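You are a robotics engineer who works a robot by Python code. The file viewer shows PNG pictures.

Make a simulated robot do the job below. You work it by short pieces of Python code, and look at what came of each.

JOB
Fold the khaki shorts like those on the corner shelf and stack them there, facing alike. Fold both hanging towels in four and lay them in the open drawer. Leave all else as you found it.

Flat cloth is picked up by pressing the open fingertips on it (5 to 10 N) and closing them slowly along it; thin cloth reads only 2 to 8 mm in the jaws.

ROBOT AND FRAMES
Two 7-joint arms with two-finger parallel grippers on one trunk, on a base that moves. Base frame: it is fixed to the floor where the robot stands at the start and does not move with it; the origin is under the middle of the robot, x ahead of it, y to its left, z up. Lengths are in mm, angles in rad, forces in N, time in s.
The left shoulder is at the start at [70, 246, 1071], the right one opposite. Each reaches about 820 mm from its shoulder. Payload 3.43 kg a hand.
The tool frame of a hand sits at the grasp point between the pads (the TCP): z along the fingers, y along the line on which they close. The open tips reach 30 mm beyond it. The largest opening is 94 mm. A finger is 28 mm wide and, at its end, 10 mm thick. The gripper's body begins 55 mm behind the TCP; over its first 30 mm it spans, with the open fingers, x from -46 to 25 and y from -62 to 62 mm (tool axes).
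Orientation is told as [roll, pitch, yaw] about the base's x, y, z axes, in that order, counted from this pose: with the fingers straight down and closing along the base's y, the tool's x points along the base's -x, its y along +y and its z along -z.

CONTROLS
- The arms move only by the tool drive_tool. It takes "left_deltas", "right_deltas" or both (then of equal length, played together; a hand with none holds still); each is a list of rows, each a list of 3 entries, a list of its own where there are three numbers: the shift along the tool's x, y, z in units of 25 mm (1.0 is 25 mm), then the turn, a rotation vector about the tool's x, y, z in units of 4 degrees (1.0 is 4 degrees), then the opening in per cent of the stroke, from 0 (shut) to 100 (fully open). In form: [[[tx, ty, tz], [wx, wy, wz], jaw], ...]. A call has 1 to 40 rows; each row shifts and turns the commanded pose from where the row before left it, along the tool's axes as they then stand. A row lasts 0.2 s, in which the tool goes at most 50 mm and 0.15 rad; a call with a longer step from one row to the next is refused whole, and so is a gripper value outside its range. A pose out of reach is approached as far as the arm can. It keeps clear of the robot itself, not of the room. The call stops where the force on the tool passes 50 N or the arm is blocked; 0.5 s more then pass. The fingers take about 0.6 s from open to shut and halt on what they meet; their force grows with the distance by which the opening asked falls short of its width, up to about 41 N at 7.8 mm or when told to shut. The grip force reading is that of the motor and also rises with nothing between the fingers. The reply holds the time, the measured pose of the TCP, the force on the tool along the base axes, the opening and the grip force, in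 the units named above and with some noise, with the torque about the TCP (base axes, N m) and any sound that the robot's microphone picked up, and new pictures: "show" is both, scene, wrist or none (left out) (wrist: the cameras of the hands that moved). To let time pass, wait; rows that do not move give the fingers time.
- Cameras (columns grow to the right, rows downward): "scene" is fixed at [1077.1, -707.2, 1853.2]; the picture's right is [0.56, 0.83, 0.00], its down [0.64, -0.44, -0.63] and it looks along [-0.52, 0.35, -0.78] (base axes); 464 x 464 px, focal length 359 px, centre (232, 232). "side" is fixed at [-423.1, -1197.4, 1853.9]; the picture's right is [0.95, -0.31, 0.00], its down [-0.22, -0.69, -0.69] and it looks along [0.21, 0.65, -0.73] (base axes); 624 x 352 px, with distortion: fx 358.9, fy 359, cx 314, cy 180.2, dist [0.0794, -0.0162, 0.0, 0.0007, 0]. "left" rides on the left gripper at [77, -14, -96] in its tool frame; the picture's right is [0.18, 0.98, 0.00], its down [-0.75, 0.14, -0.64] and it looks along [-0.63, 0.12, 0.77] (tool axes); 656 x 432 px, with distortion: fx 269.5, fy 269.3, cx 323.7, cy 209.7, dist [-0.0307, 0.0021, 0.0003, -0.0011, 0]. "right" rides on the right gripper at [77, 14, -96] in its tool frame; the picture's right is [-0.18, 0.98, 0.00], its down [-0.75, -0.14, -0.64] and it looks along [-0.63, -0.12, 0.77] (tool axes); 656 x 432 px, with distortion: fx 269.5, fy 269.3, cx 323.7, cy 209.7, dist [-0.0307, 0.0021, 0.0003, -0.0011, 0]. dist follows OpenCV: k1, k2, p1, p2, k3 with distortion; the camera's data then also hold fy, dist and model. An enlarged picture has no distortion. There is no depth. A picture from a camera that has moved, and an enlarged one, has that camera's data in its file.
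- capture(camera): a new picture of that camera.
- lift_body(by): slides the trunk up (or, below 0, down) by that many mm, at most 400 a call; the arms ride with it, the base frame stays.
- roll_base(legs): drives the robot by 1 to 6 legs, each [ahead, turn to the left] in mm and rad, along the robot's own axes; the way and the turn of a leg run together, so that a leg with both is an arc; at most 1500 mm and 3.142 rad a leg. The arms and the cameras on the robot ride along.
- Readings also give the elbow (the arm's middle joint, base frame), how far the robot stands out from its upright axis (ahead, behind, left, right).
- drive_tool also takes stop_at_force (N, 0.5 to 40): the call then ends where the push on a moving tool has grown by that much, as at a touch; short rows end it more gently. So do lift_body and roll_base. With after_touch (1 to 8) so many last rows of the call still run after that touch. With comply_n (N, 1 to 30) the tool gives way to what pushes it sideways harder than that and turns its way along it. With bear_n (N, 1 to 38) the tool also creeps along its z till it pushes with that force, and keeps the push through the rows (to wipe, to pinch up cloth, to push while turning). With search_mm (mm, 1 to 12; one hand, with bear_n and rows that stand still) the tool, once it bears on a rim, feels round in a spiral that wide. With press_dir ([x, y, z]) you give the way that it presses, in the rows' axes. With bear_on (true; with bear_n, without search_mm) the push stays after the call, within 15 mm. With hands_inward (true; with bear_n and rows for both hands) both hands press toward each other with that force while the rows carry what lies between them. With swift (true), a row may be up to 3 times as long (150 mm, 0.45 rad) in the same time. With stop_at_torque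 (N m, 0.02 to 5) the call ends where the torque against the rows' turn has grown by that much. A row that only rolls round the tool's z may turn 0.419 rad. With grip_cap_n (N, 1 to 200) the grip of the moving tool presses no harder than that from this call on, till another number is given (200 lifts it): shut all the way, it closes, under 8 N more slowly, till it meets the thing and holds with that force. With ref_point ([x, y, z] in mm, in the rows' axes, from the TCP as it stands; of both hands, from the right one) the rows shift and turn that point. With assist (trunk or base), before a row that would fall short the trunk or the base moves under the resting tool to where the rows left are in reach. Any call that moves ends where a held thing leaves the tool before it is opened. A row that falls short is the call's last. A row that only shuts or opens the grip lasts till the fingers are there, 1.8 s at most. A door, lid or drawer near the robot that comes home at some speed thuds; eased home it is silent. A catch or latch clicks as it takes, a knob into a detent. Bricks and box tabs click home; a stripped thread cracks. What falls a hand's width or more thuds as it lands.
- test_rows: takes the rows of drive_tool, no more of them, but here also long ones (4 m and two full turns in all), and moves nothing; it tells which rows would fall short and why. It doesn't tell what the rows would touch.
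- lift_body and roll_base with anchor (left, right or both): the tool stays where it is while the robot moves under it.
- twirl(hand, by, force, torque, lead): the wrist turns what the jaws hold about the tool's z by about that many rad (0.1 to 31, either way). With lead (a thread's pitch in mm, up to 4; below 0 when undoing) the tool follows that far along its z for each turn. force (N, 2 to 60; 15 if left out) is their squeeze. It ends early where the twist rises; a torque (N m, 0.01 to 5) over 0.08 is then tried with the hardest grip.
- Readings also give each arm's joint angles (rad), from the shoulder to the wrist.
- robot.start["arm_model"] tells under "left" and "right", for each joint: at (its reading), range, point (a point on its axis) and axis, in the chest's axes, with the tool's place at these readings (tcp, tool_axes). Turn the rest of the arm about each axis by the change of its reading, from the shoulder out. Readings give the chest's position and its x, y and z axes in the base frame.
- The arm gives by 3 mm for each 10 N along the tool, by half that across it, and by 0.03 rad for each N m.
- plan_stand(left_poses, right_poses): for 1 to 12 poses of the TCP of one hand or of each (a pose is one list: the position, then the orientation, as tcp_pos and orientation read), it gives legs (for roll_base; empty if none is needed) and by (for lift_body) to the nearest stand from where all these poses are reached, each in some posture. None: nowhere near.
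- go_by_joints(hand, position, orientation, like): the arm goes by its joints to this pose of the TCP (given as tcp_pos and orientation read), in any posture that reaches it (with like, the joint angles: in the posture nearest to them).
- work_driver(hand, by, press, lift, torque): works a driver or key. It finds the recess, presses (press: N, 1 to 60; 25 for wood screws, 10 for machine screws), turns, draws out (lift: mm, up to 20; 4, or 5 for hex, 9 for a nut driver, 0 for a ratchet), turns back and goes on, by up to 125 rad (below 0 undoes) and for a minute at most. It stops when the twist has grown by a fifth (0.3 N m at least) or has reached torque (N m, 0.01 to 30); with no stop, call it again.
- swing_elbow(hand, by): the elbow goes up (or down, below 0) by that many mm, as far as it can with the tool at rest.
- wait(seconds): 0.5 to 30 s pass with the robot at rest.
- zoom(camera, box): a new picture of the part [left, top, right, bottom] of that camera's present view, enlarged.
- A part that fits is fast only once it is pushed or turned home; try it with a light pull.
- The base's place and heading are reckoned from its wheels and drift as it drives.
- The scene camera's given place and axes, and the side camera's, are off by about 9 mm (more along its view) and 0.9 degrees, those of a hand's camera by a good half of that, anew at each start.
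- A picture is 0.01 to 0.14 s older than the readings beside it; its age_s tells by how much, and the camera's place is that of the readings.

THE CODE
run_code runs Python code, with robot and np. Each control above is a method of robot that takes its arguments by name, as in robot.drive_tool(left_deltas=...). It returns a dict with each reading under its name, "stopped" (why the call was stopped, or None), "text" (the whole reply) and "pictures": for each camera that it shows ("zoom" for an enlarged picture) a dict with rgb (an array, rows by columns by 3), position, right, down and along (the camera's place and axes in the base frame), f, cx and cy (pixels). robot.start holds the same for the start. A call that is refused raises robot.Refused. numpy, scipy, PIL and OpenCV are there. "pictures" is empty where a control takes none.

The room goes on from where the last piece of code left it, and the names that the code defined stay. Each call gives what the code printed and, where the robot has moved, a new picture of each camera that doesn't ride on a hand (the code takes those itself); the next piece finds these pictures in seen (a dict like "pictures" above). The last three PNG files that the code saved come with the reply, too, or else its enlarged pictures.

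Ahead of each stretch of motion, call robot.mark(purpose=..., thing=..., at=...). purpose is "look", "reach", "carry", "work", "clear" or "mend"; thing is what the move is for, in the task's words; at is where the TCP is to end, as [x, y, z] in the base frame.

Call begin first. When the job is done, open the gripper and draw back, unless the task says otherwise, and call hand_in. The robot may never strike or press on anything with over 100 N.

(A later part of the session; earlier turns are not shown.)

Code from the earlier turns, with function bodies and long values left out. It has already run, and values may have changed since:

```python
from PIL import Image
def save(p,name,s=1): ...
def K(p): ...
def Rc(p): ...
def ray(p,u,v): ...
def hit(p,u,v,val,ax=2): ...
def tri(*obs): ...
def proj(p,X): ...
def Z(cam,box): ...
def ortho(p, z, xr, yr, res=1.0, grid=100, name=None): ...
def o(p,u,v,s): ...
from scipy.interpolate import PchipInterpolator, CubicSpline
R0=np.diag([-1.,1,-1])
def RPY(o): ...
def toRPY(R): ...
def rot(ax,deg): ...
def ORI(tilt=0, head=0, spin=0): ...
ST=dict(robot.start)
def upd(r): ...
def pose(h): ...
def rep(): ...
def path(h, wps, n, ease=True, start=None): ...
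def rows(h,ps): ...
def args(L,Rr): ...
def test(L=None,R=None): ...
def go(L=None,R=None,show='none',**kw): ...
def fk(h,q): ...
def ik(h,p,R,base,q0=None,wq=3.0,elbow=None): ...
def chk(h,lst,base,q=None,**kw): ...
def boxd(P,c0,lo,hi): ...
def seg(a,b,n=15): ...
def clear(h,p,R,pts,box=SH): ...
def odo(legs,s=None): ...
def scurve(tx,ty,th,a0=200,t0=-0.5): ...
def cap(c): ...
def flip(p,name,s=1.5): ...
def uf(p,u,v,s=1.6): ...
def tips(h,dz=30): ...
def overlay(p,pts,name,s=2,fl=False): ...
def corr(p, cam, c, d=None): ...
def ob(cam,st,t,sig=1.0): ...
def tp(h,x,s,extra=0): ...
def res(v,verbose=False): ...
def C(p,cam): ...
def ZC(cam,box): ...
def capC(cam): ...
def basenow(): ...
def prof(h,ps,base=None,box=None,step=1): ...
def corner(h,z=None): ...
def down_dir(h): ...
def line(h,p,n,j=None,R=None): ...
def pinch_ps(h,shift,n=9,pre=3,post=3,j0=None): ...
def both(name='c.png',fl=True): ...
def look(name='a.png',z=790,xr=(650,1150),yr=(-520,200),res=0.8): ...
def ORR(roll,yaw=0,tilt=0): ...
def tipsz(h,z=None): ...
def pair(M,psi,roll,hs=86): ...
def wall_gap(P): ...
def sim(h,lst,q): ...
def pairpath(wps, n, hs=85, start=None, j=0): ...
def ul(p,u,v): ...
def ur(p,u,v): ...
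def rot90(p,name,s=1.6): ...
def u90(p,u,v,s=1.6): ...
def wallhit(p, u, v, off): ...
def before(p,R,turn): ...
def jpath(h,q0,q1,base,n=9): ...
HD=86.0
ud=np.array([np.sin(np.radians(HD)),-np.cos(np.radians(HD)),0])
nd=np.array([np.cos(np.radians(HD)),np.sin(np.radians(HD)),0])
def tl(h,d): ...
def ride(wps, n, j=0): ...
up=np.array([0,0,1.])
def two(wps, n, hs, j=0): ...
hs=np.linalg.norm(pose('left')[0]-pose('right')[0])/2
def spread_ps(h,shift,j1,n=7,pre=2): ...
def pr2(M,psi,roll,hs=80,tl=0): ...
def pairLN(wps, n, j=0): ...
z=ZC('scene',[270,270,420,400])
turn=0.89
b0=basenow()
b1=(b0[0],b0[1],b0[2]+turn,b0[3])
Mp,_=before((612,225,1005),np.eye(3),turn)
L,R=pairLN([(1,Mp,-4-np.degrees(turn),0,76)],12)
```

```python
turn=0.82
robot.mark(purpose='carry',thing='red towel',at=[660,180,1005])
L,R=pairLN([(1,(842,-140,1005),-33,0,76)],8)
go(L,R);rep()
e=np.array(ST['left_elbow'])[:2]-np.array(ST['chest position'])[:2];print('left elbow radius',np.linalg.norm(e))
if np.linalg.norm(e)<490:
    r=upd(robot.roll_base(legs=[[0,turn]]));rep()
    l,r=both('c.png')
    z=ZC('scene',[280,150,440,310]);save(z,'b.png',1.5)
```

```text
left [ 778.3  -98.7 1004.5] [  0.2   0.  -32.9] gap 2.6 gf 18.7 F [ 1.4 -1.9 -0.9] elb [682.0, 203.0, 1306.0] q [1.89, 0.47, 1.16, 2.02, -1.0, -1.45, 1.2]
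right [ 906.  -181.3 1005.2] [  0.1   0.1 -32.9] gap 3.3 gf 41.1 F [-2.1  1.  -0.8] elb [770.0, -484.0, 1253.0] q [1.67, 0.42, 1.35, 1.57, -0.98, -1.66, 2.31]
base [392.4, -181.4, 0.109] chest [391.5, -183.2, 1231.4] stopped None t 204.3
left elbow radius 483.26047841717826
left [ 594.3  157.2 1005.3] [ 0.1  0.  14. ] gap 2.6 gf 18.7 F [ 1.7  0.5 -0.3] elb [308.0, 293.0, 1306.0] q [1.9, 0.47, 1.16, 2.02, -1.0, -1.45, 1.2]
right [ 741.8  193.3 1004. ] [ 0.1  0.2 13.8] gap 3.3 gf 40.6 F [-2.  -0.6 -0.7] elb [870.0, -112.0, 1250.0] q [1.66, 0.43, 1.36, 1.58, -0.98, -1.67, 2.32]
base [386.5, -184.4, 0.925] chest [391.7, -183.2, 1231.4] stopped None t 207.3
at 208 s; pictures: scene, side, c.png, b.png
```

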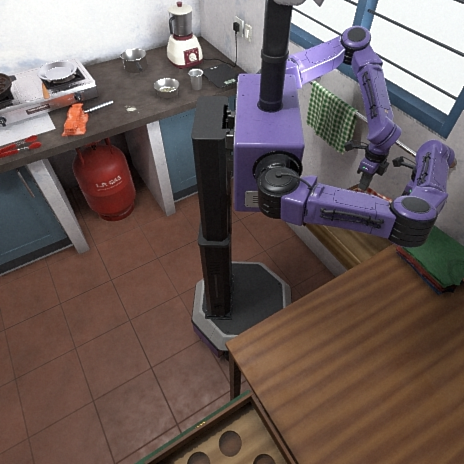

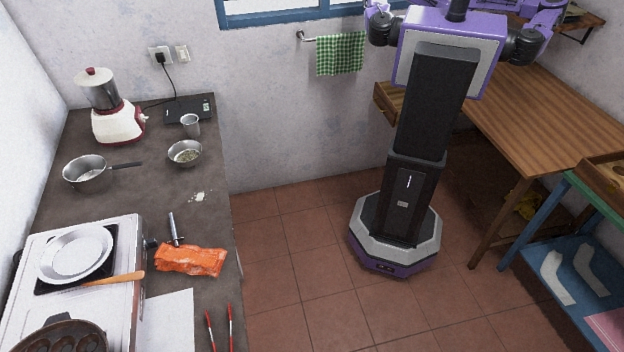

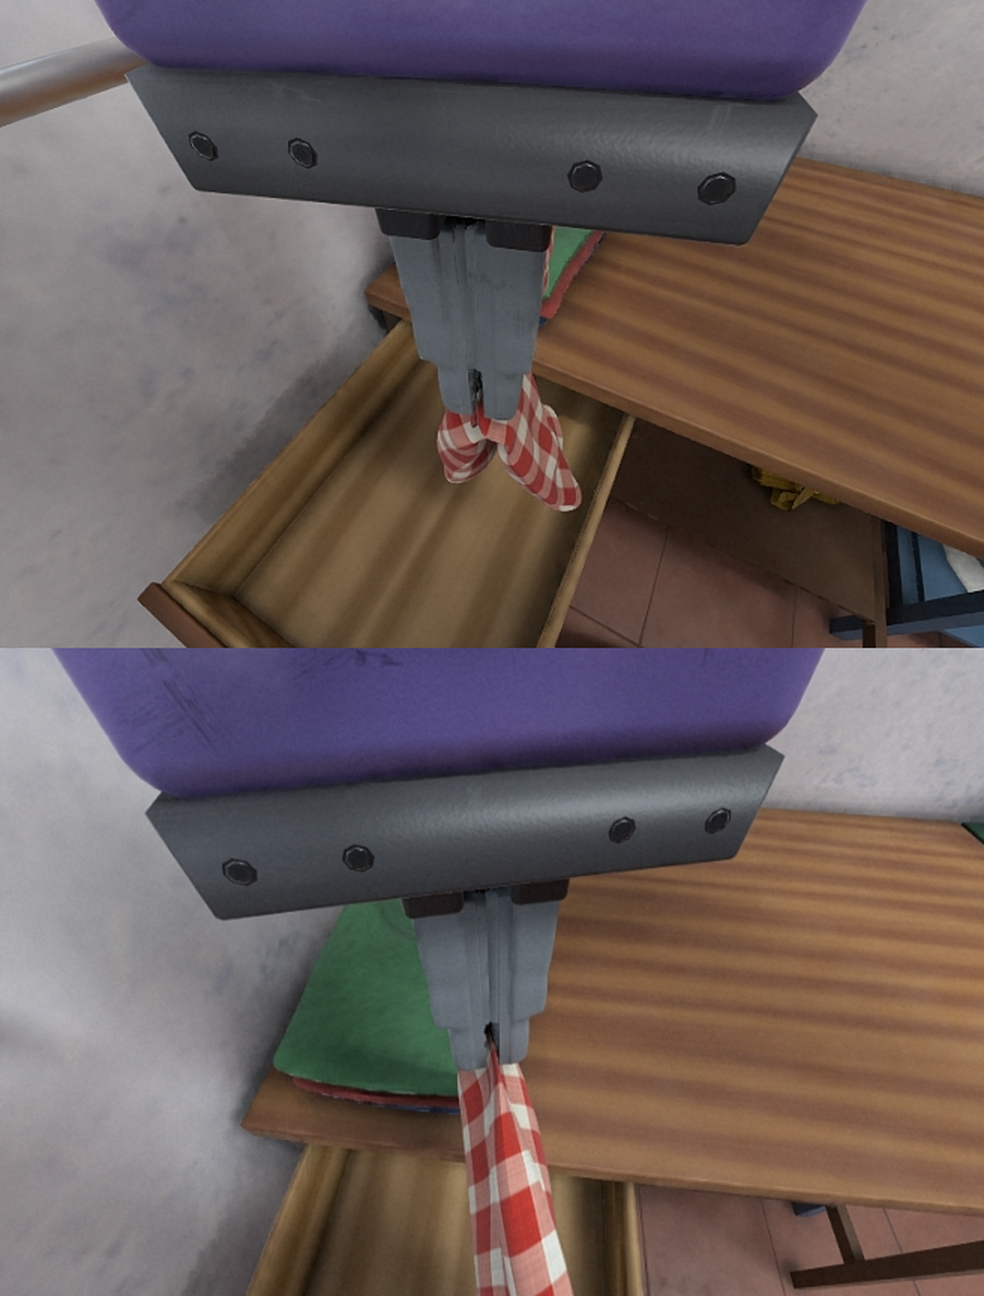

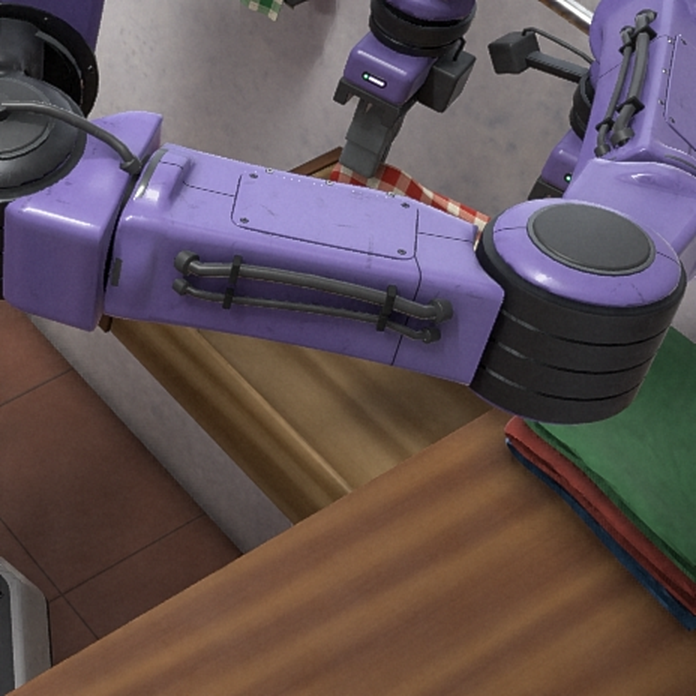

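```python
a=ortho(l,752,(400,850),(20,440),0.7,grid=50);b=ortho(r,782,(400,850),(20,440),0.7,grid=50)
Image.fromarray(np.hstack([np.array(a),np.array(b)])).save('a.png')
for nm,(u,v) in {'rim inner front-left':(170,583),'front panel top outer':(138,598),'panel top inner':(153,583),'rim inner far-left at table':(410,325),'rim right inner at table':(625,415),'rim right inner near':(538,646)}.items():
    print(nm,hit(*ul(l,u,v),752).round(),hit(*ul(l,u,v),760).round())
for z in (660,667,675): print('floor corner',z,hit(*ul(l,233,596),z).round())
print('table corner',tri(ul(l,366,291),ur(r,242,1125)))
```

```text
rim inner front-left [461. 367. 752.] [463. 361. 760.]
front panel top outer [444. 381. 752.] [445. 375. 760.]
panel top inner [455. 379. 752.] [457. 373. 760.]
rim inner far-left at table [757. 340. 752.] [752. 335. 760.]
rim right inner at table [744.  91. 752.] [739.  91. 760.]
rim right inner near [544. 103. 752.] [544. 103. 760.]
floor corner 660 [464. 369. 660.]
floor corner 667 [465. 365. 667.]
floor corner 675 [466. 360. 675.]
table corner (array([767.2, 402.8, 772.2]), [0.0, 0.0])
at 208 s; pictures: a.png
```

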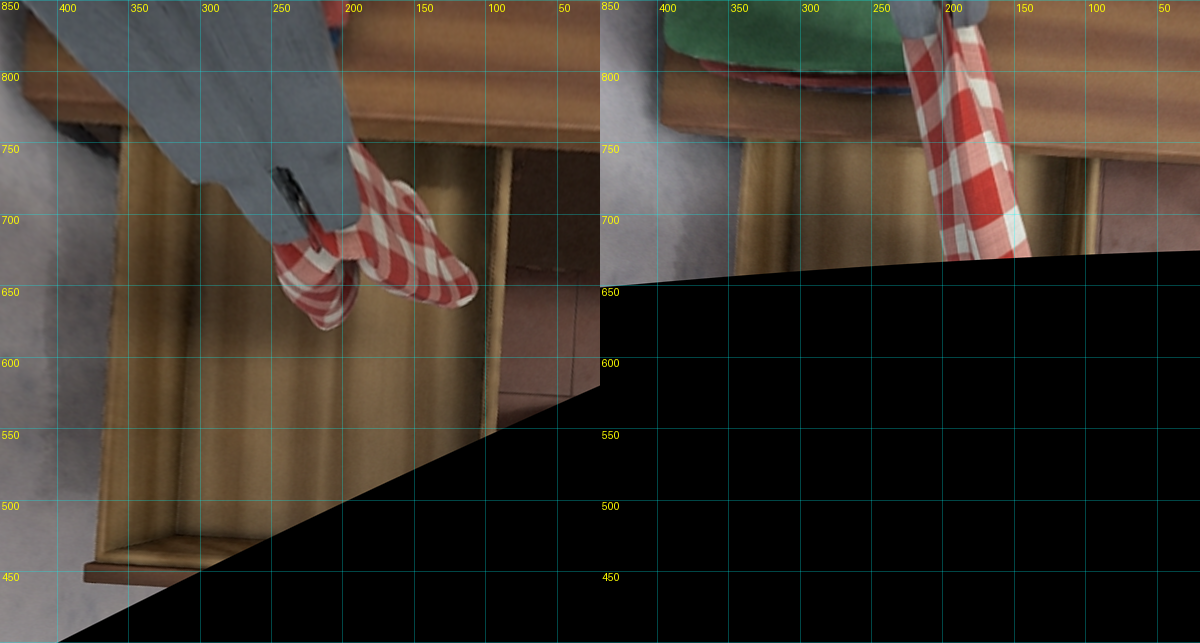

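```python
b0=basenow()
for dz in (0,-100):
  b1=(b0[0],b0[1],b0[2],b0[3]+dz);print('dz',dz)
  for i,h in enumerate(('left','right')):
    lst=[(pr2((620,225,975),-2,8,76)[i],b1),(pr2((611,262,890),-4,22,76)[i],b1),(pr2((612,305,825),-4,32,76)[i],b1),(pr2((610,265,785),-4,32,76)[i],b1),(pr2((607,230,750),-4,29,76)[i],b1),(pr2((605,205,710),-4,25,76)[i],b1)]
    sim(h,lst,ST[h+'_joint angles'])
L,R=pairLN([(0.33,(620,222,978),-2,8,76),(0.68,(611,262,890),-4,22,76),(1,(612,305,825),-4,32,76)],12)
r=test(L,R)
```

```text
dz 0
l [544. 228. 975.] err 0 [1.86, 0.68, 1.07, 2.11, -1.24, -1.48, 0.88] elb [ 249.  306. 1288.] [438. 421. 427. 630.] wall 66
l [535. 267. 890.] err 0 [1.7, 0.61, 0.93, 2.04, -1.7, -1.44, 1.02] elb [ 270.  310. 1246.] [446. 429. 439. 610.] wall 61
l [536. 310. 825.] err 0 [1.54, 0.53, 0.85, 1.84, -1.98, -1.41, 1.12] elb [ 293.  305. 1205.] [457. 440. 450. 592.] wall 63
l [534. 270. 785.] err 0 [1.43, 0.44, 0.84, 1.81, -2.04, -1.45, 1.25] elb [ 315.  295. 1175.] [464. 447. 457. 575.] wall 71
l [531. 235. 750.] err 0 [1.34, 0.38, 0.83, 1.76, -2.07, -1.43, 1.29] elb [ 328.  285. 1149.] [473. 456. 466. 566.] wall 81
l [529. 210. 710.] err 0 [1.24, 0.33, 0.83, 1.67, -2.1, -1.34, 1.27] elb [ 336.  272. 1122.] [484. 467. 477. 561.] wall 93
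r [696. 222. 975.] err 0 [1.61, 0.33, 1.33, 1.59, -1.2, -1.46, 2.65] elb [ 855.  -90. 1237.] [175. 271. 275. 153.] wall 141
r [687. 257. 890.] err 0 [1.43, 0.29, 1.27, 1.53, -1.7, -1.12, 2.72] elb [ 844.  -84. 1182.] [159. 278. 288. 133.] wall 153
r [688. 300. 825.] err 0 [1.27, 0.18, 1.24, 1.28, -2.04, -0.84, 2.72] elb [ 813.  -71. 1135.] [175. 291. 301. 145.] wall 139
r [686. 260. 785.] err 0 [1.19, 0.25, 1.21, 1.37, -2.22, -0.82, 2.83] elb [ 824.  -93. 1114.] [169. 302. 312. 142.] wall 179
r [683. 225. 750.] err 0 [1.13, 0.28, 1.18, 1.39, -2.27, -0.82, 2.86] elb [ 826. -105. 1100.] [173. 314. 324. 145.] wall 206
r [681. 200. 710.] err 0 [1.07, 0.26, 1.14, 1.32, -2.25, -0.79, 2.83] elb [ 817. -108. 1084.] [184. 330. 340. 155.] wall 219
dz -100
l [544. 228. 975.] err 0 [2.05, 0.73, 1.19, 2.13, -0.92, -1.68, 0.87] elb [ 227.  295. 1229.] [438. 421. 427. 638.] wall 79
l [535. 267. 890.] err 0 [1.89, 0.71, 1.05, 2.16, -1.42, -1.61, 0.97] elb [ 239.  306. 1192.] [446. 429. 439. 627.] wall 67
l [536. 310. 825.] err 0 [1.75, 0.66, 0.94, 2.05, -1.76, -1.57, 1.06] elb [ 258.  310. 1157.] [457. 440. 450. 614.] wall 61
l [534. 270. 785.] err 0 [1.65, 0.56, 0.91, 2.06, -1.83, -1.6, 1.22] elb [ 285.  308. 1134.] [464. 447. 457. 594.] wall 61
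l [531. 235. 750.] err 0 [1.56, 0.5, 0.9, 2.04, -1.86, -1.59, 1.29] elb [ 303.  304. 1110.] [473. 456. 466. 582.] wall 64
l [529. 210. 710.] err 0 [1.46, 0.45, 0.89, 1.97, -1.91, -1.51, 1.3] elb [ 313.  298. 1084.] [484. 467. 477. 577.] wall 69
r [696. 222. 975.] err 0 [1.81, 0.35, 1.39, 1.61, -0.95, -1.62, 2.68] elb [ 854.  -99. 1192.] [163. 271. 275. 137.] wall 141
r [687. 257. 890.] err 0 [1.62, 0.34, 1.33, 1.65, -1.47, -1.26, 2.74] elb [ 856.  -92. 1139.] [148. 278. 288. 116.] wall 153
r [688. 300. 825.] err 0 [1.46, 0.26, 1.29, 1.49, -1.85, -1.0, 2.76] elb [ 840.  -77. 1092.] [160. 291. 301. 123.] wall 139
r [686. 260. 785.] err 0 [1.4, 0.34, 1.24, 1.62, -2.02, -0.98, 2.87] elb [ 853.  -98. 1073.] [155. 302. 312. 119.] wall 179
r [683. 225. 750.] err 0 [1.35, 0.38, 1.2, 1.67, -2.07, -0.99, 2.91] elb [ 859. -110. 1060.] [159. 314. 324. 123.] wall 206
r [681. 200. 710.] err 0 [1.29, 0.38, 1.16, 1.64, -2.07, -0.98, 2.9] elb [ 855. -113. 1044.] [171. 330. 340. 130.] wall 219
left_deltas max step 32.1 mm 5.8 deg
right_deltas max step 31.7 mm 5.8 deg
every row is in reach
at 208 s; pictures: scene, side
```

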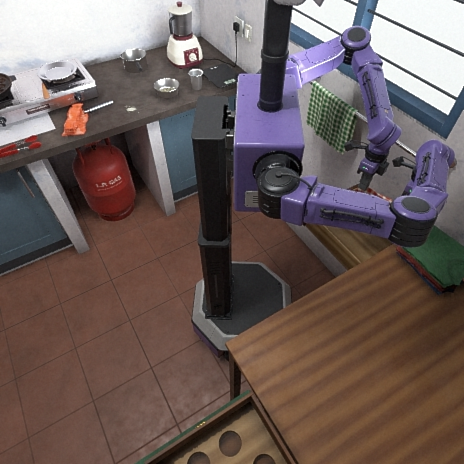

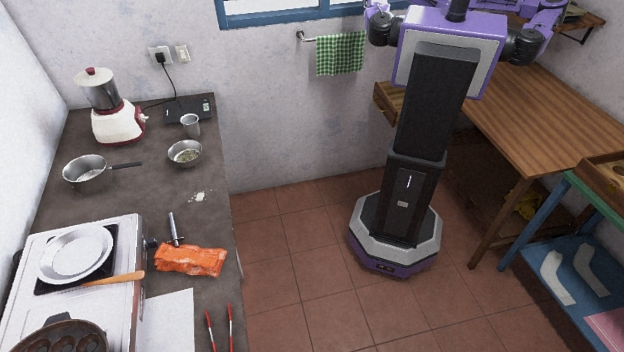

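```python
robot.mark(purpose='carry',thing='red towel',at=[612,303,825])
L,R=pairLN([(0.33,(620,222,978),-2,8,76),(0.68,(611,260,890),-4,22,76),(1,(612,303,825),-4,32,76)],13)
go(L,R);rep()
l,r=both('c.png')
z=ZC('scene',[280,150,440,310]);save(z,'b.png',1.5)
```

```text
left [536.3 308.7 825.4] [32.2  0.2 -4.3] gap 2.6 gf 18.4 F [2.7 0.5 0.3] elb [297.0, 305.0, 1208.0] q [1.57, 0.51, 0.83, 1.85, -1.97, -1.41, 1.13]
right [687.3 297.5 825.1] [31.8  0.2 -4. ] gap 3.3 gf 41.3 F [-1.8 -0.7 -0.4] elb [815.0, -70.0, 1140.0] q [1.29, 0.18, 1.21, 1.29, -2.03, -0.83, 2.74]
base [386.5, -184.4, 0.925] chest [391.3, -183.0, 1229.7] stopped None t 211.6
at 212 s; pictures: scene, side, c.png, b.png
```

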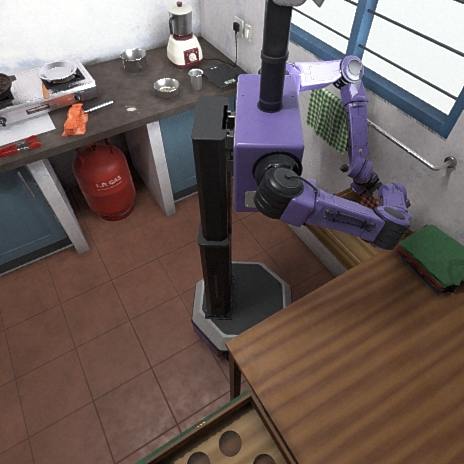

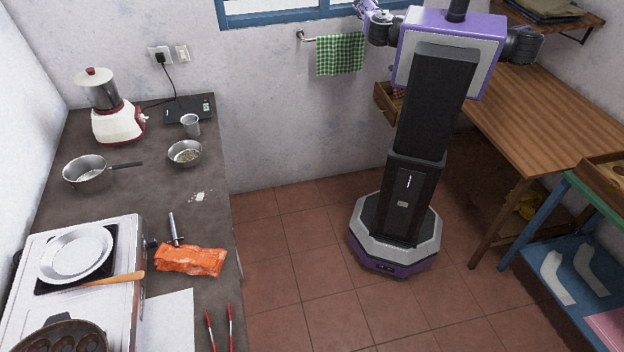

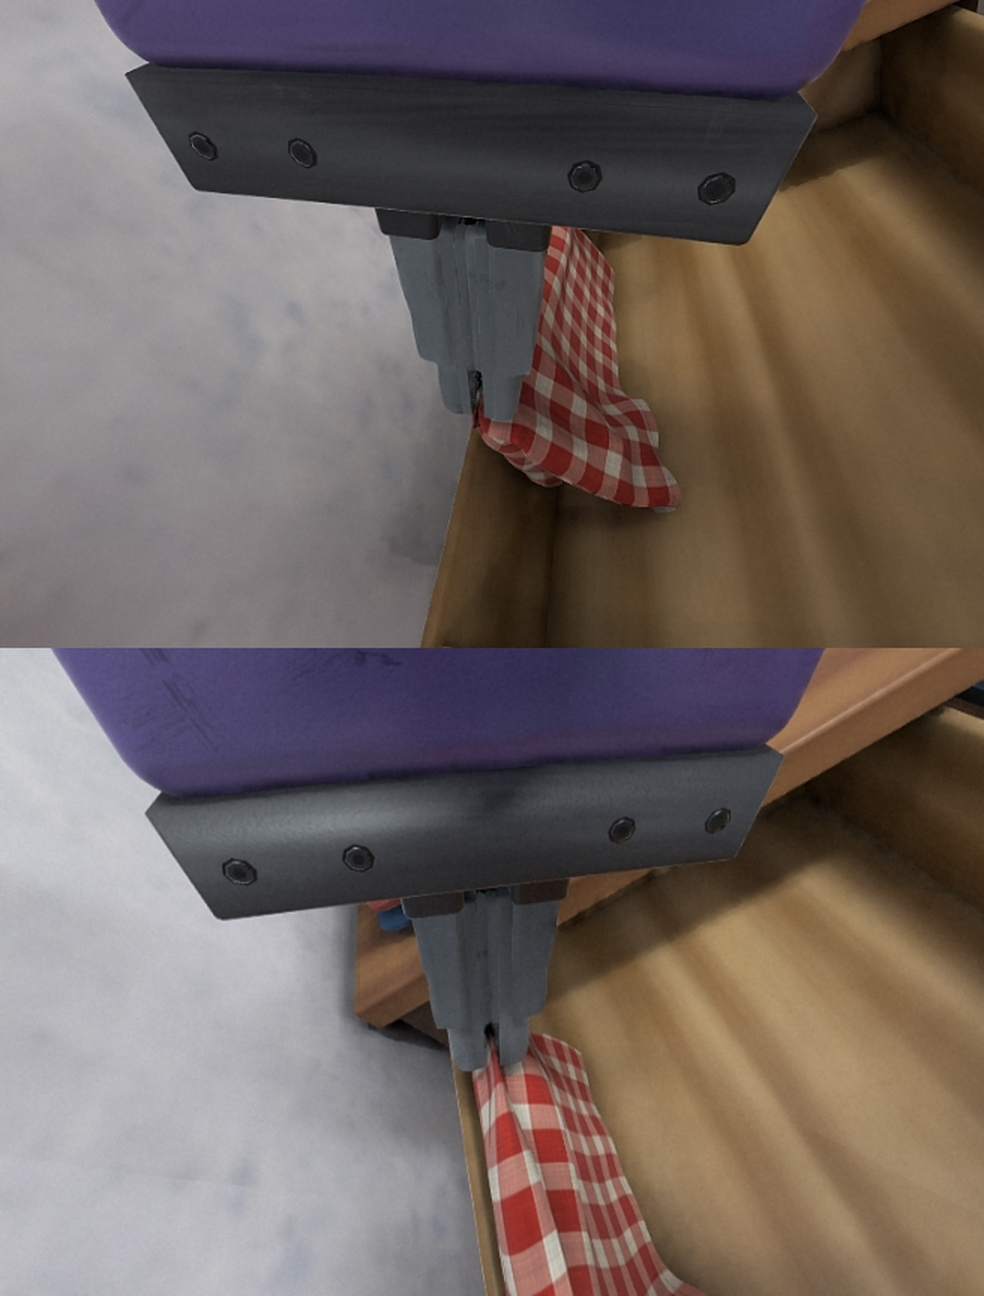

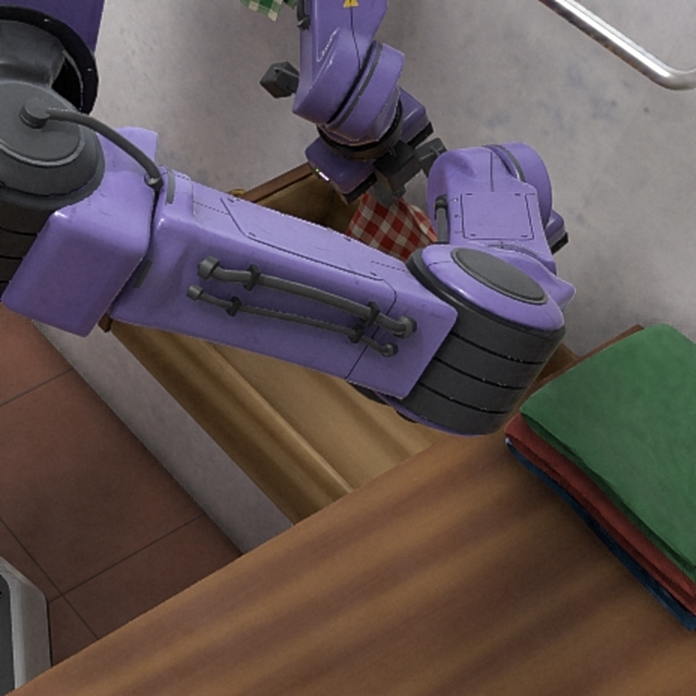

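```python
pL,RL=pose('left');tipL=pL+RL[:,2]*30;print('tipL',tipL.round())
for z in (670,680,690,700):
    print(z,[hit(*ul(l,u,v),z).round().tolist() for u,v in ((678,508),(658,445),(650,402),(620,392),(613,265),(556,484))], hit(*ur(r,582,1050),z).round())
print(tri(ul(l,613,265),ur(r,582,1050)))
# drawer floor edge
for z in (660,667,674):print(z,hit(*ul(l,555,520),z).round(),hit(*ul(l,548,640),z).round(),'rim',hit(*ul(l,432,640),752).round())
```

```text
tipL [537. 325. 800.]
670 [[537.0, 292.0, 670.0], [573.0, 297.0, 670.0], [602.0, 298.0, 670.0], [614.0, 316.0, 670.0], [746.0, 311.0, 670.0], [557.0, 361.0, 670.0]] [731. 308. 670.]
680 [[533.0, 290.0, 680.0], [567.0, 295.0, 680.0], [595.0, 296.0, 680.0], [607.0, 313.0, 680.0], [733.0, 308.0, 680.0], [553.0, 356.0, 680.0]] [726. 306. 680.]
690 [[529.0, 288.0, 690.0], [562.0, 293.0, 690.0], [589.0, 293.0, 690.0], [600.0, 310.0, 690.0], [720.0, 306.0, 690.0], [548.0, 351.0, 690.0]] [721. 304. 690.]
700 [[526.0, 286.0, 700.0], [557.0, 291.0, 700.0], [582.0, 291.0, 700.0], [593.0, 307.0, 700.0], [707.0, 303.0, 700.0], [543.0, 346.0, 700.0]] [716. 302. 700.]
(array([721.4, 305.2, 689.2]), [0.6, 0.6])
660 [539. 366. 660.] [478. 368. 660.] rim [466. 368. 752.]
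667 [537. 363. 667.] [478. 365. 667.] rim [466. 368. 752.]
674 [534. 359. 674.] [477. 361. 674.] rim [466. 368. 752.]
at 212 s; pictures: none, as the robot has not moved
```

```python
robot.mark(purpose='carry',thing='red towel',at=[606,228,774])
L,R=pairLN([(0.25,(612,297,801),-4,32,76),(0.6,(609,263,792),-4,31,76),(1,(606,228,774),-4,27,76)],10)
go(L,R);rep()
l,r=both('c.png')
z=ZC('scene',[290,170,420,300]);save(z,'b.png',1.5)
```

```text
left [530.7 232.4 773.7] [27.3  0.  -3.9] gap 2.6 gf 19.0 F [2.8 1.  0.3] elb [322.0, 292.0, 1167.0] q [1.41, 0.41, 0.84, 1.84, -2.0, -1.44, 1.28]
right [682.3 222.8 773.4] [27.3  0.  -3.7] gap 3.3 gf 41.3 F [-1.6 -0.2 -0.3] elb [835.0, -101.0, 1120.0] q [1.21, 0.3, 1.16, 1.46, -2.16, -0.86, 2.86]
base [386.5, -184.4, 0.925] chest [391.4, -183.0, 1231.4] stopped None t 214.8
at 215 s; pictures: scene, side, c.png, b.png
```

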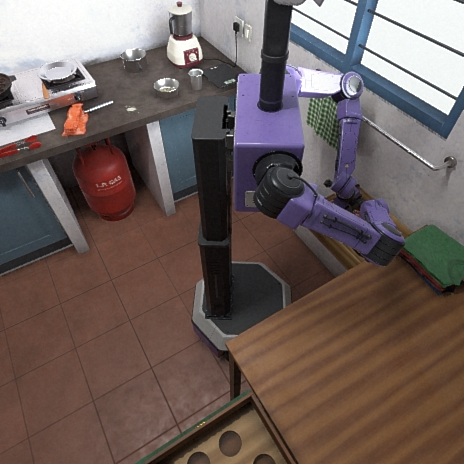

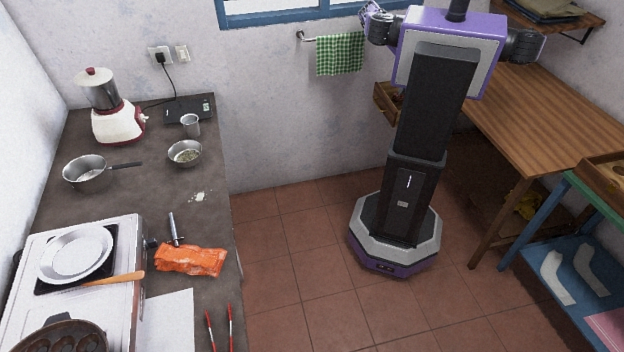

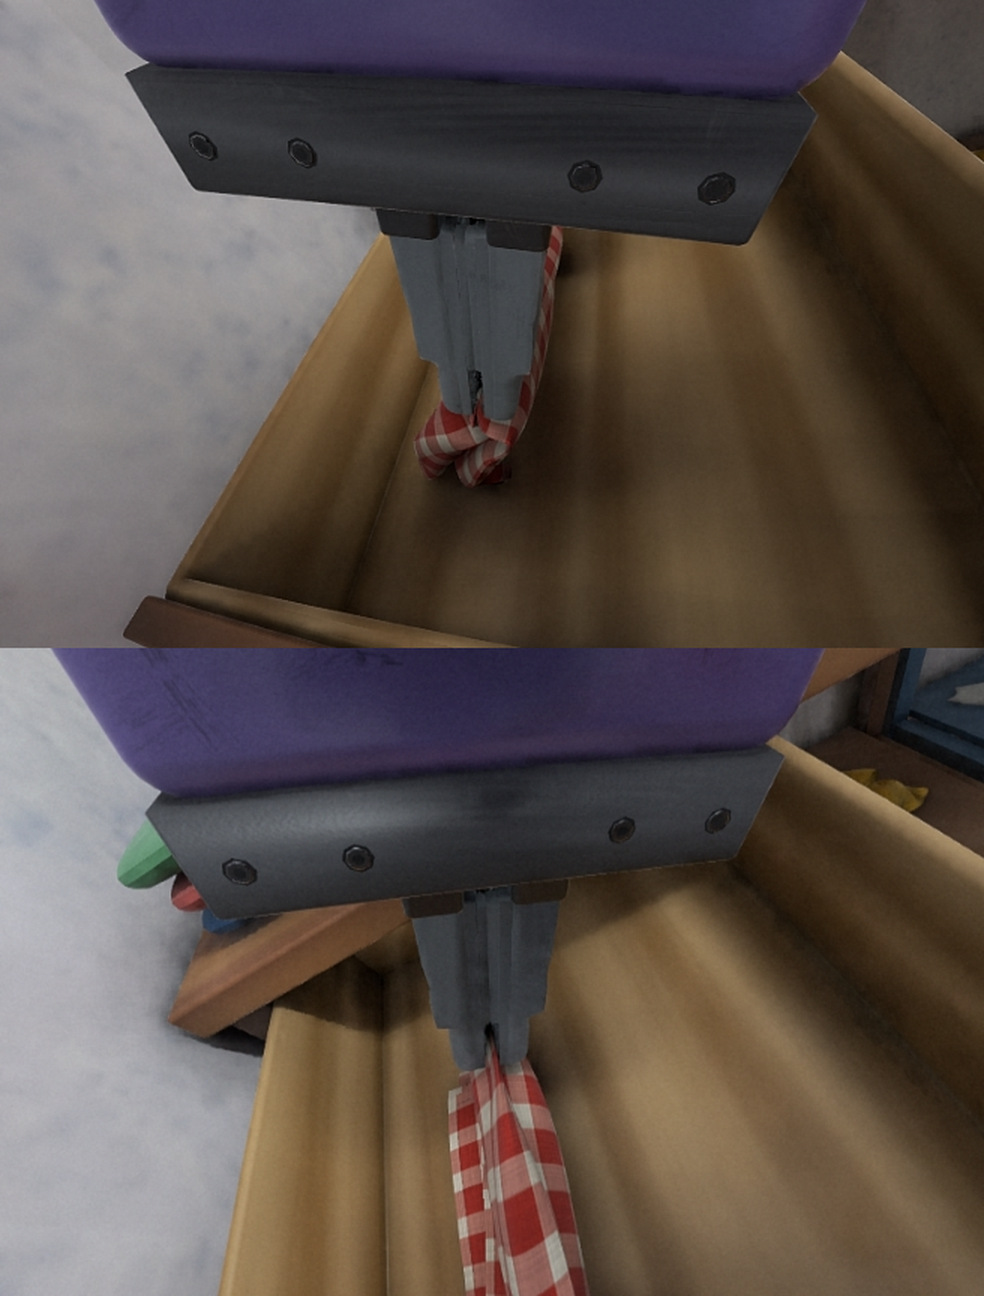

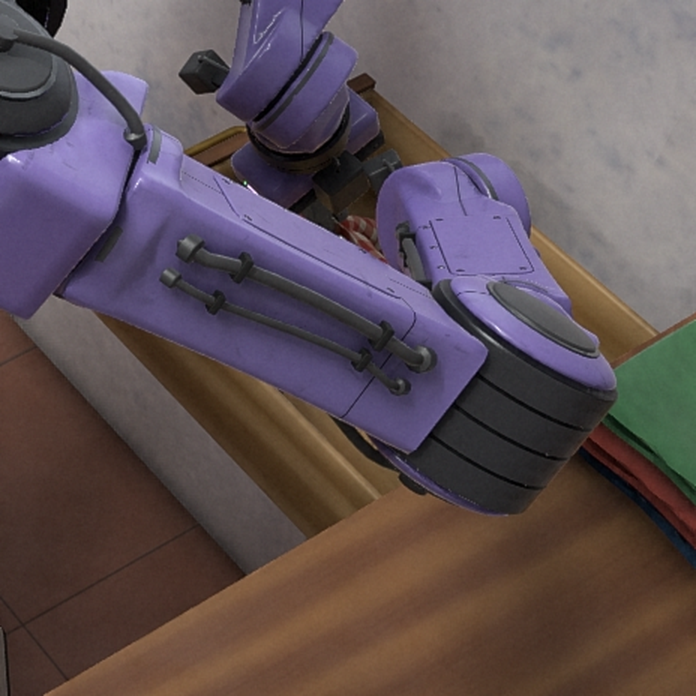

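```python
robot.mark(purpose='carry',thing='red towel',at=[603,187,708])
L,R=pairLN([(0.5,(604,203,745),-4,24,76),(1,(603,187,708),-4,20,76)],7)
go(L,R,stop_at_force=6);rep()
l,r=both('c.png')
z=ZC('scene',[290,170,420,300]);save(z,'b.png',1.5)
```

```text
left [527.7 192.2 708.9] [19.6 -0.2 -3.9] gap 2.6 gf 18.5 F [2.  0.4 0.5] elb [334.0, 274.0, 1125.0] q [1.25, 0.34, 0.83, 1.69, -2.06, -1.26, 1.22]
right [678.6 182.1 708.7] [20.  -0.3 -4.2] gap 3.3 gf 40.8 F [-1.5 -0.1  0.5] elb [820.0, -102.0, 1095.0] q [1.13, 0.25, 1.08, 1.36, -2.11, -0.83, 2.81]
base [386.5, -184.4, 0.925] chest [391.3, -183.1, 1230.8] stopped None t 218.6
at 219 s; pictures: scene, side, c.png, b.png
```

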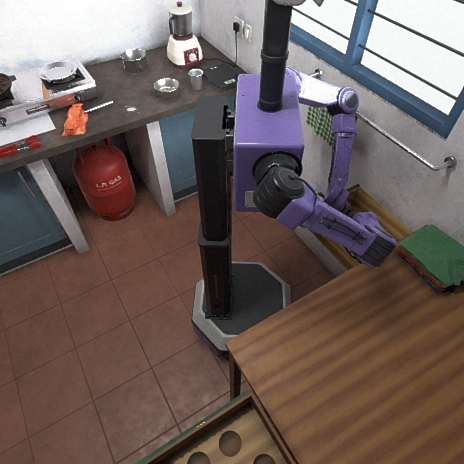

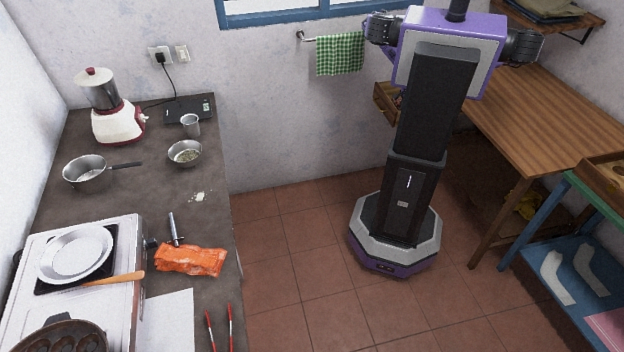

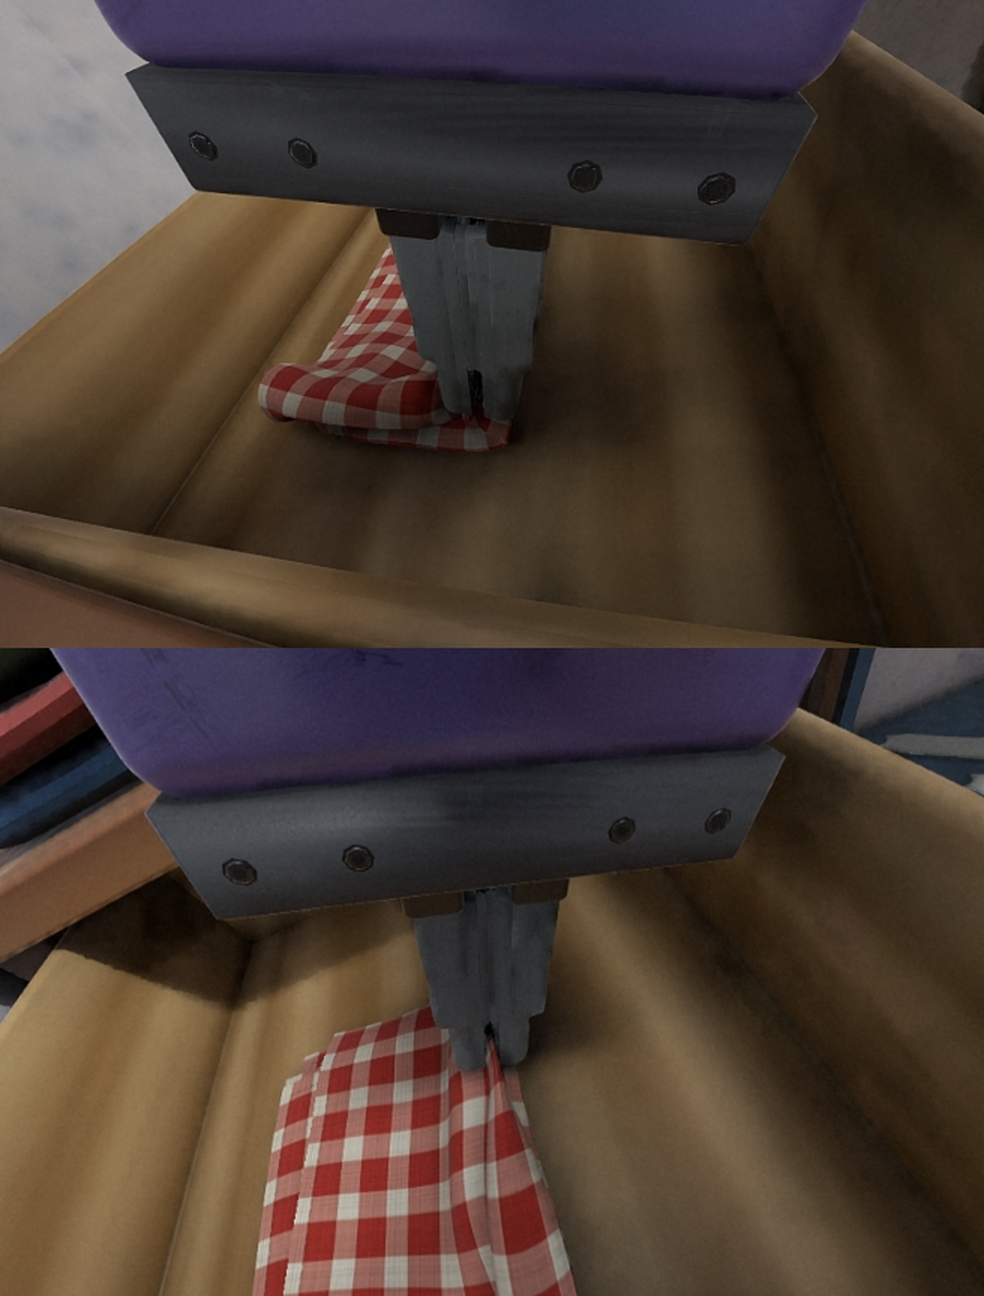

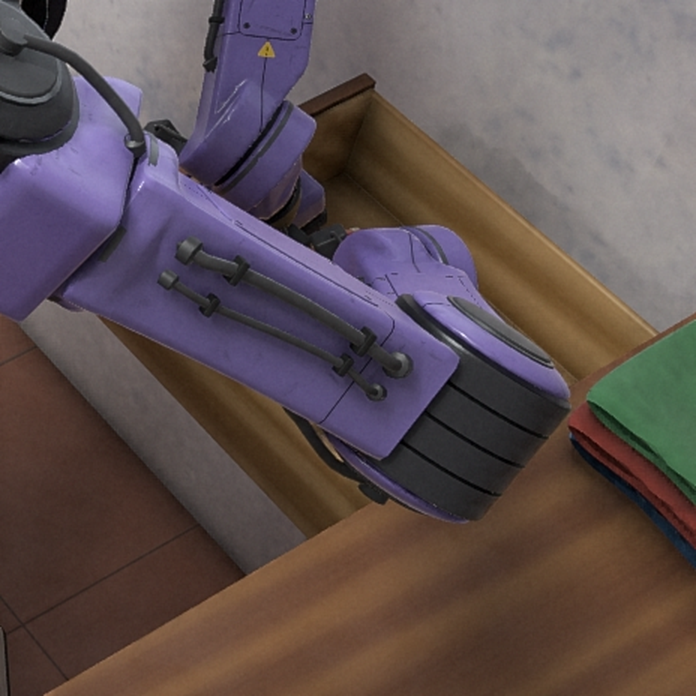

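```python
robot.mark(purpose='clear',thing='red towel',at=[598,170,830])
out={}
for h in('left','right'):
    p,Q=pose(h)
    ps=[(p+np.array([0,-2,1]),Q,15.),(p+np.array([0,-5,3]),Q,30.),(p+np.array([0,-8,8]),Q,36.)]
    ps+=path(h,[(0.3,p+np.array([-1,-16,40]),Q,40),(1,p+np.array([-8,-15,130]),ORR(10,-4),47)],7,start=ps[-1])
    out[h]=ps
go(out['left'],out['right']);rep()
l,r=both('c.png')
a=ortho(l,676,(430,780),(70,400),0.6,grid=50);b=ortho(r,676,(430,780),(70,400),0.6,grid=50)
Image.fromarray(np.hstack([np.array(a),np.array(b)])).save('a.png')
```

```text
left [519.5 177.8 839. ] [10.1 -0.1 -4. ] gap 43.6 gf 0.0 F [ 0.9  0.2 -0.4] elb [285.0, 307.0, 1207.0] q [1.54, 0.56, 0.94, 2.08, -1.72, -1.35, 1.09]
right [670.7 167.3 838.6] [ 9.7  0.1 -4.2] gap 43.6 gf 0.1 F [-0.3 -0.7 -1. ] elb [856.0, -102.0, 1172.0] q [1.4, 0.36, 1.17, 1.68, -1.62, -1.21, 2.81]
base [386.5, -184.4, 0.925] chest [391.4, -182.9, 1231.6] stopped None t 221.3
at 221 s; pictures: scene, side, c.png, a.png
```

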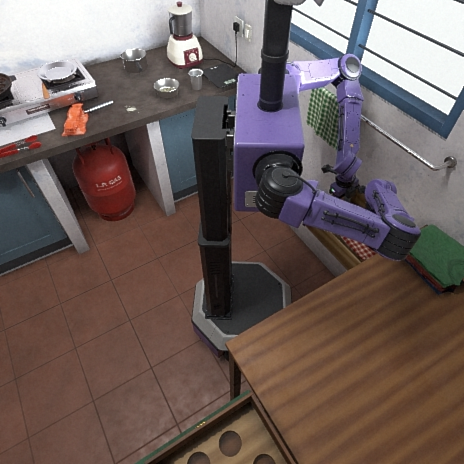

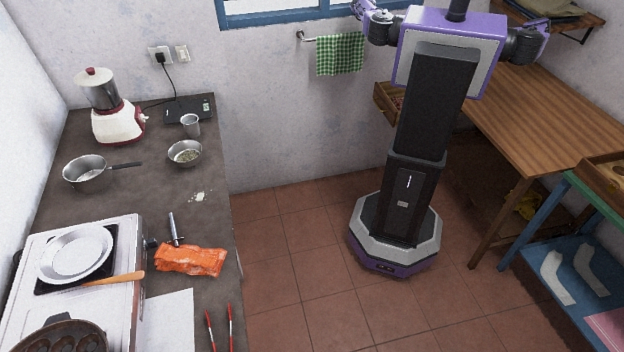

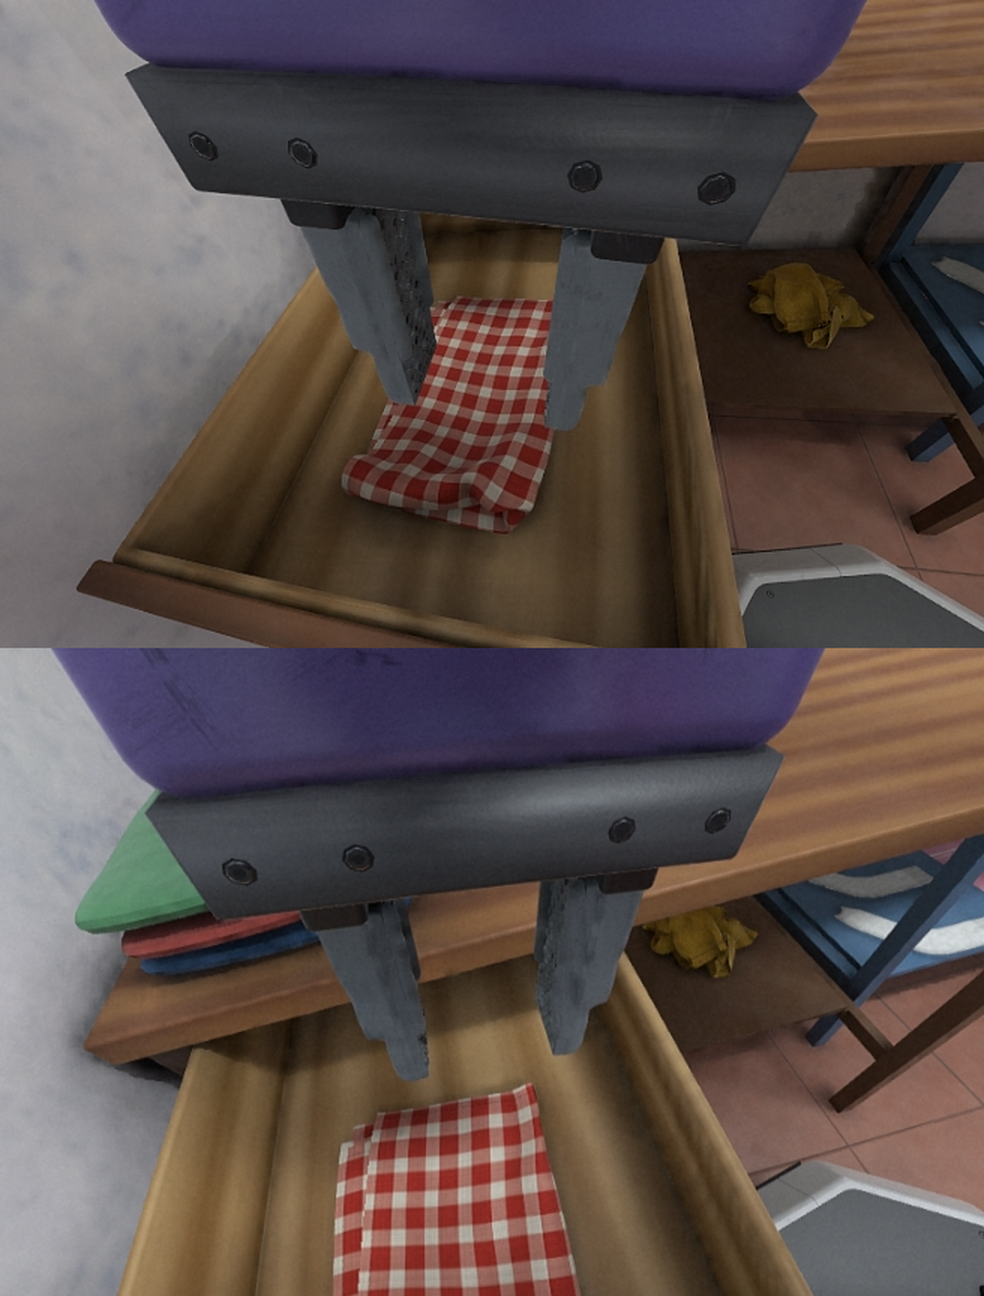

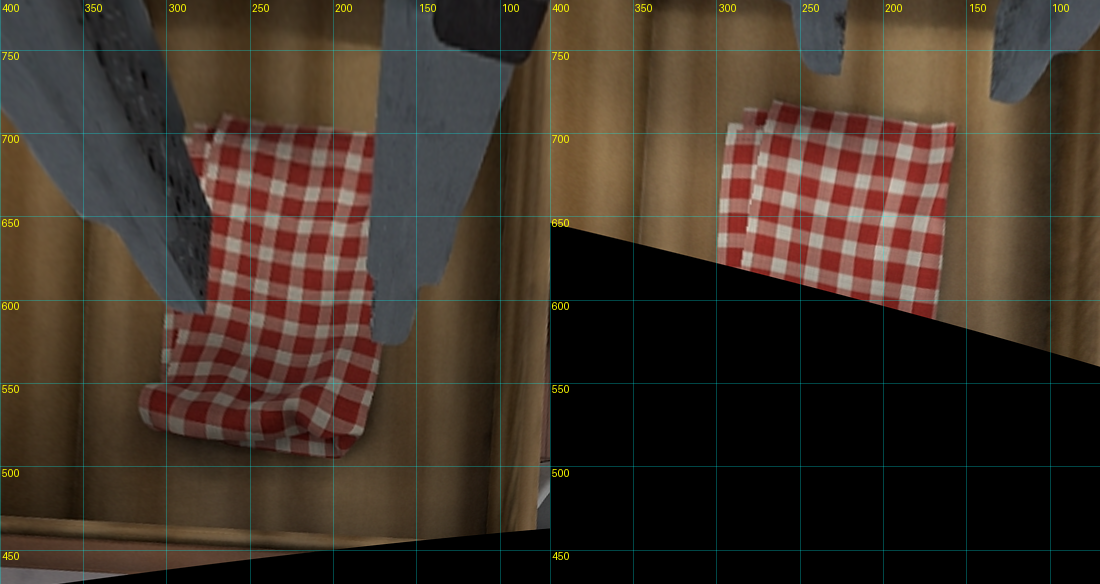

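```python
print(ud,nd,up,HD,hs)
z1=ZC('side',[290,10,394,90]);save(z1,'a.png',1.5)
b0=basenow()
G=np.array([220,372,1053.])
for hd in (1.5,1.65):
  b1=(b0[0],b0[1],hd,b0[3]);t=hd-b0[2];print('heading',hd)
  for h,sg in(('left',-1),('right',1)):
    p,Q=pose(h);p,Q=before(p,Q,-t)
    c=G+sg*95*np.array([0.997,-0.077,0])
    lst=[((p,Q),b1),((np.array([(p[0]+c[0])/2,225,1000]),ORI(12,60)),b1),((c+np.array([-4,-50,100]),ORI(25,85.6)),b1),((c+np.array([0,-8,37]),ORI(12,85.6)),b1),((c+np.array([-11,-148,252]),ORI(24,85.6)),b1)]
    sim(h,lst,ST[h+'_joint angles'])
```

```text
[ 1.  -0.1  0. ] [0.1 1.  0. ] [0. 0. 1.] 86.0 77.37488287551716
heading 1.5
l [303. 189. 839.] err 0 [1.54, 0.56, 0.94, 2.08, -1.72, -1.35, 1.09] elb [  36.  171. 1207.] [657. 640. 650. 833.] wall 195
l [ 214.  225. 1000.] err 0 [1.86, 1.21, 1.11, 2.37, -1.37, -1.43, 1.14] elb [-101.   48. 1256.] [785. 768. 762. 974.] wall 185
l [ 121.  329. 1153.] err 0 [2.12, 1.33, 1.26, 2.12, -1.14, -1.66, 1.29] elb [-116.   11. 1275.] [ 892.  875.  863. 1024.] wall 133
l [ 125.  371. 1090.] err 0 [1.97, 1.11, 1.22, 1.82, -1.04, -1.64, 1.18] elb [ -85.   68. 1283.] [ 880.  863.  858. 1004.] wall 50
l [ 114.  231. 1305.] err 0 [2.52, 1.35, 1.39, 2.14, -0.47, -2.25, 1.62] elb [-121.  -19. 1304.] [ 939.  922.  892. 1041.] wall 228
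r [435. 263. 839.] err 0 [1.4, 0.36, 1.17, 1.68, -1.62, -1.21, 2.81] elb [ 737.  138. 1172.] [325. 513. 523. 227.] wall 121
r [ 375.  225. 1000.] err 0 [1.75, 0.15, 1.29, 1.81, -1.13, -1.67, 2.62] elb [ 677.  155. 1275.] [426. 609. 602. 322.] wall 160
r [ 311.  315. 1153.] err 0 [1.89, -0.01, 1.52, 1.46, -1.11, -1.83, 2.06] elb [ 629.  146. 1320.] [498. 692. 675. 385.] wall 133
r [ 315.  357. 1090.] err 0 [1.7, -0.09, 1.53, 1.14, -1.05, -1.83, 1.81] elb [ 606.  156. 1269.] [488. 678. 668. 383.] wall 50
r [ 304.  217. 1305.] err 0 [2.29, -0.01, 1.64, 1.48, -0.59, -2.05, 2.2] elb [ 625.   88. 1423.] [560. 750. 711. 439.] wall 228
heading 1.65
l [248. 172. 839.] err 0 [1.54, 0.56, 0.94, 2.08, -1.72, -1.35, 1.09] elb [ -13.  114. 1207.] [706. 689. 699. 882.] wall 225
l [ 187.  225. 1000.] err 0 [1.84, 1.04, 1.14, 2.24, -1.32, -1.37, 1.0] elb [-108.   15. 1265.] [812. 795. 789. 988.] wall 187
l [ 121.  329. 1153.] err 0 [2.09, 1.05, 1.26, 1.98, -1.14, -1.52, 1.22] elb [-108.   -1. 1307.] [ 892.  875.  863. 1022.] wall 133
l [ 125.  371. 1090.] err 0 [1.93, 0.83, 1.23, 1.66, -1.0, -1.56, 1.1] elb [ -70.   57. 1299.] [880. 863. 858. 996.] wall 50
l [ 114.  231. 1305.] err 0 [2.47, 1.13, 1.36, 2.04, -0.59, -2.0, 1.42] elb [-117.  -55. 1344.] [ 939.  922.  892. 1045.] wall 229
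r [368. 264. 839.] err 0 [1.4, 0.36, 1.17, 1.68, -1.62, -1.21, 2.81] elb [ 686.  186. 1172.] [385. 577. 587. 281.] wall 122
r [ 341.  225. 1000.] err 0 [1.78, 0.22, 1.26, 1.86, -1.11, -1.66, 2.74] elb [ 643.  192. 1283.] [464. 642. 635. 358.] wall 138
r [ 311.  315. 1153.] err 0 [1.93, 0.19, 1.47, 1.63, -1.07, -1.85, 2.17] elb [ 636.  180. 1330.] [500. 692. 675. 386.] wall 133
r [ 315.  357. 1090.] err 0 [1.74, 0.15, 1.49, 1.36, -1.03, -1.82, 1.94] elb [ 624.  193. 1278.] [483. 678. 668. 374.] wall 50
r [ 304.  217. 1305.] err 0 [2.34, 0.15, 1.57, 1.61, -0.54, -2.05, 2.3] elb [ 630.  116. 1433.] [564. 750. 711. 442.] wall 212
at 221 s; pictures: a.png
```

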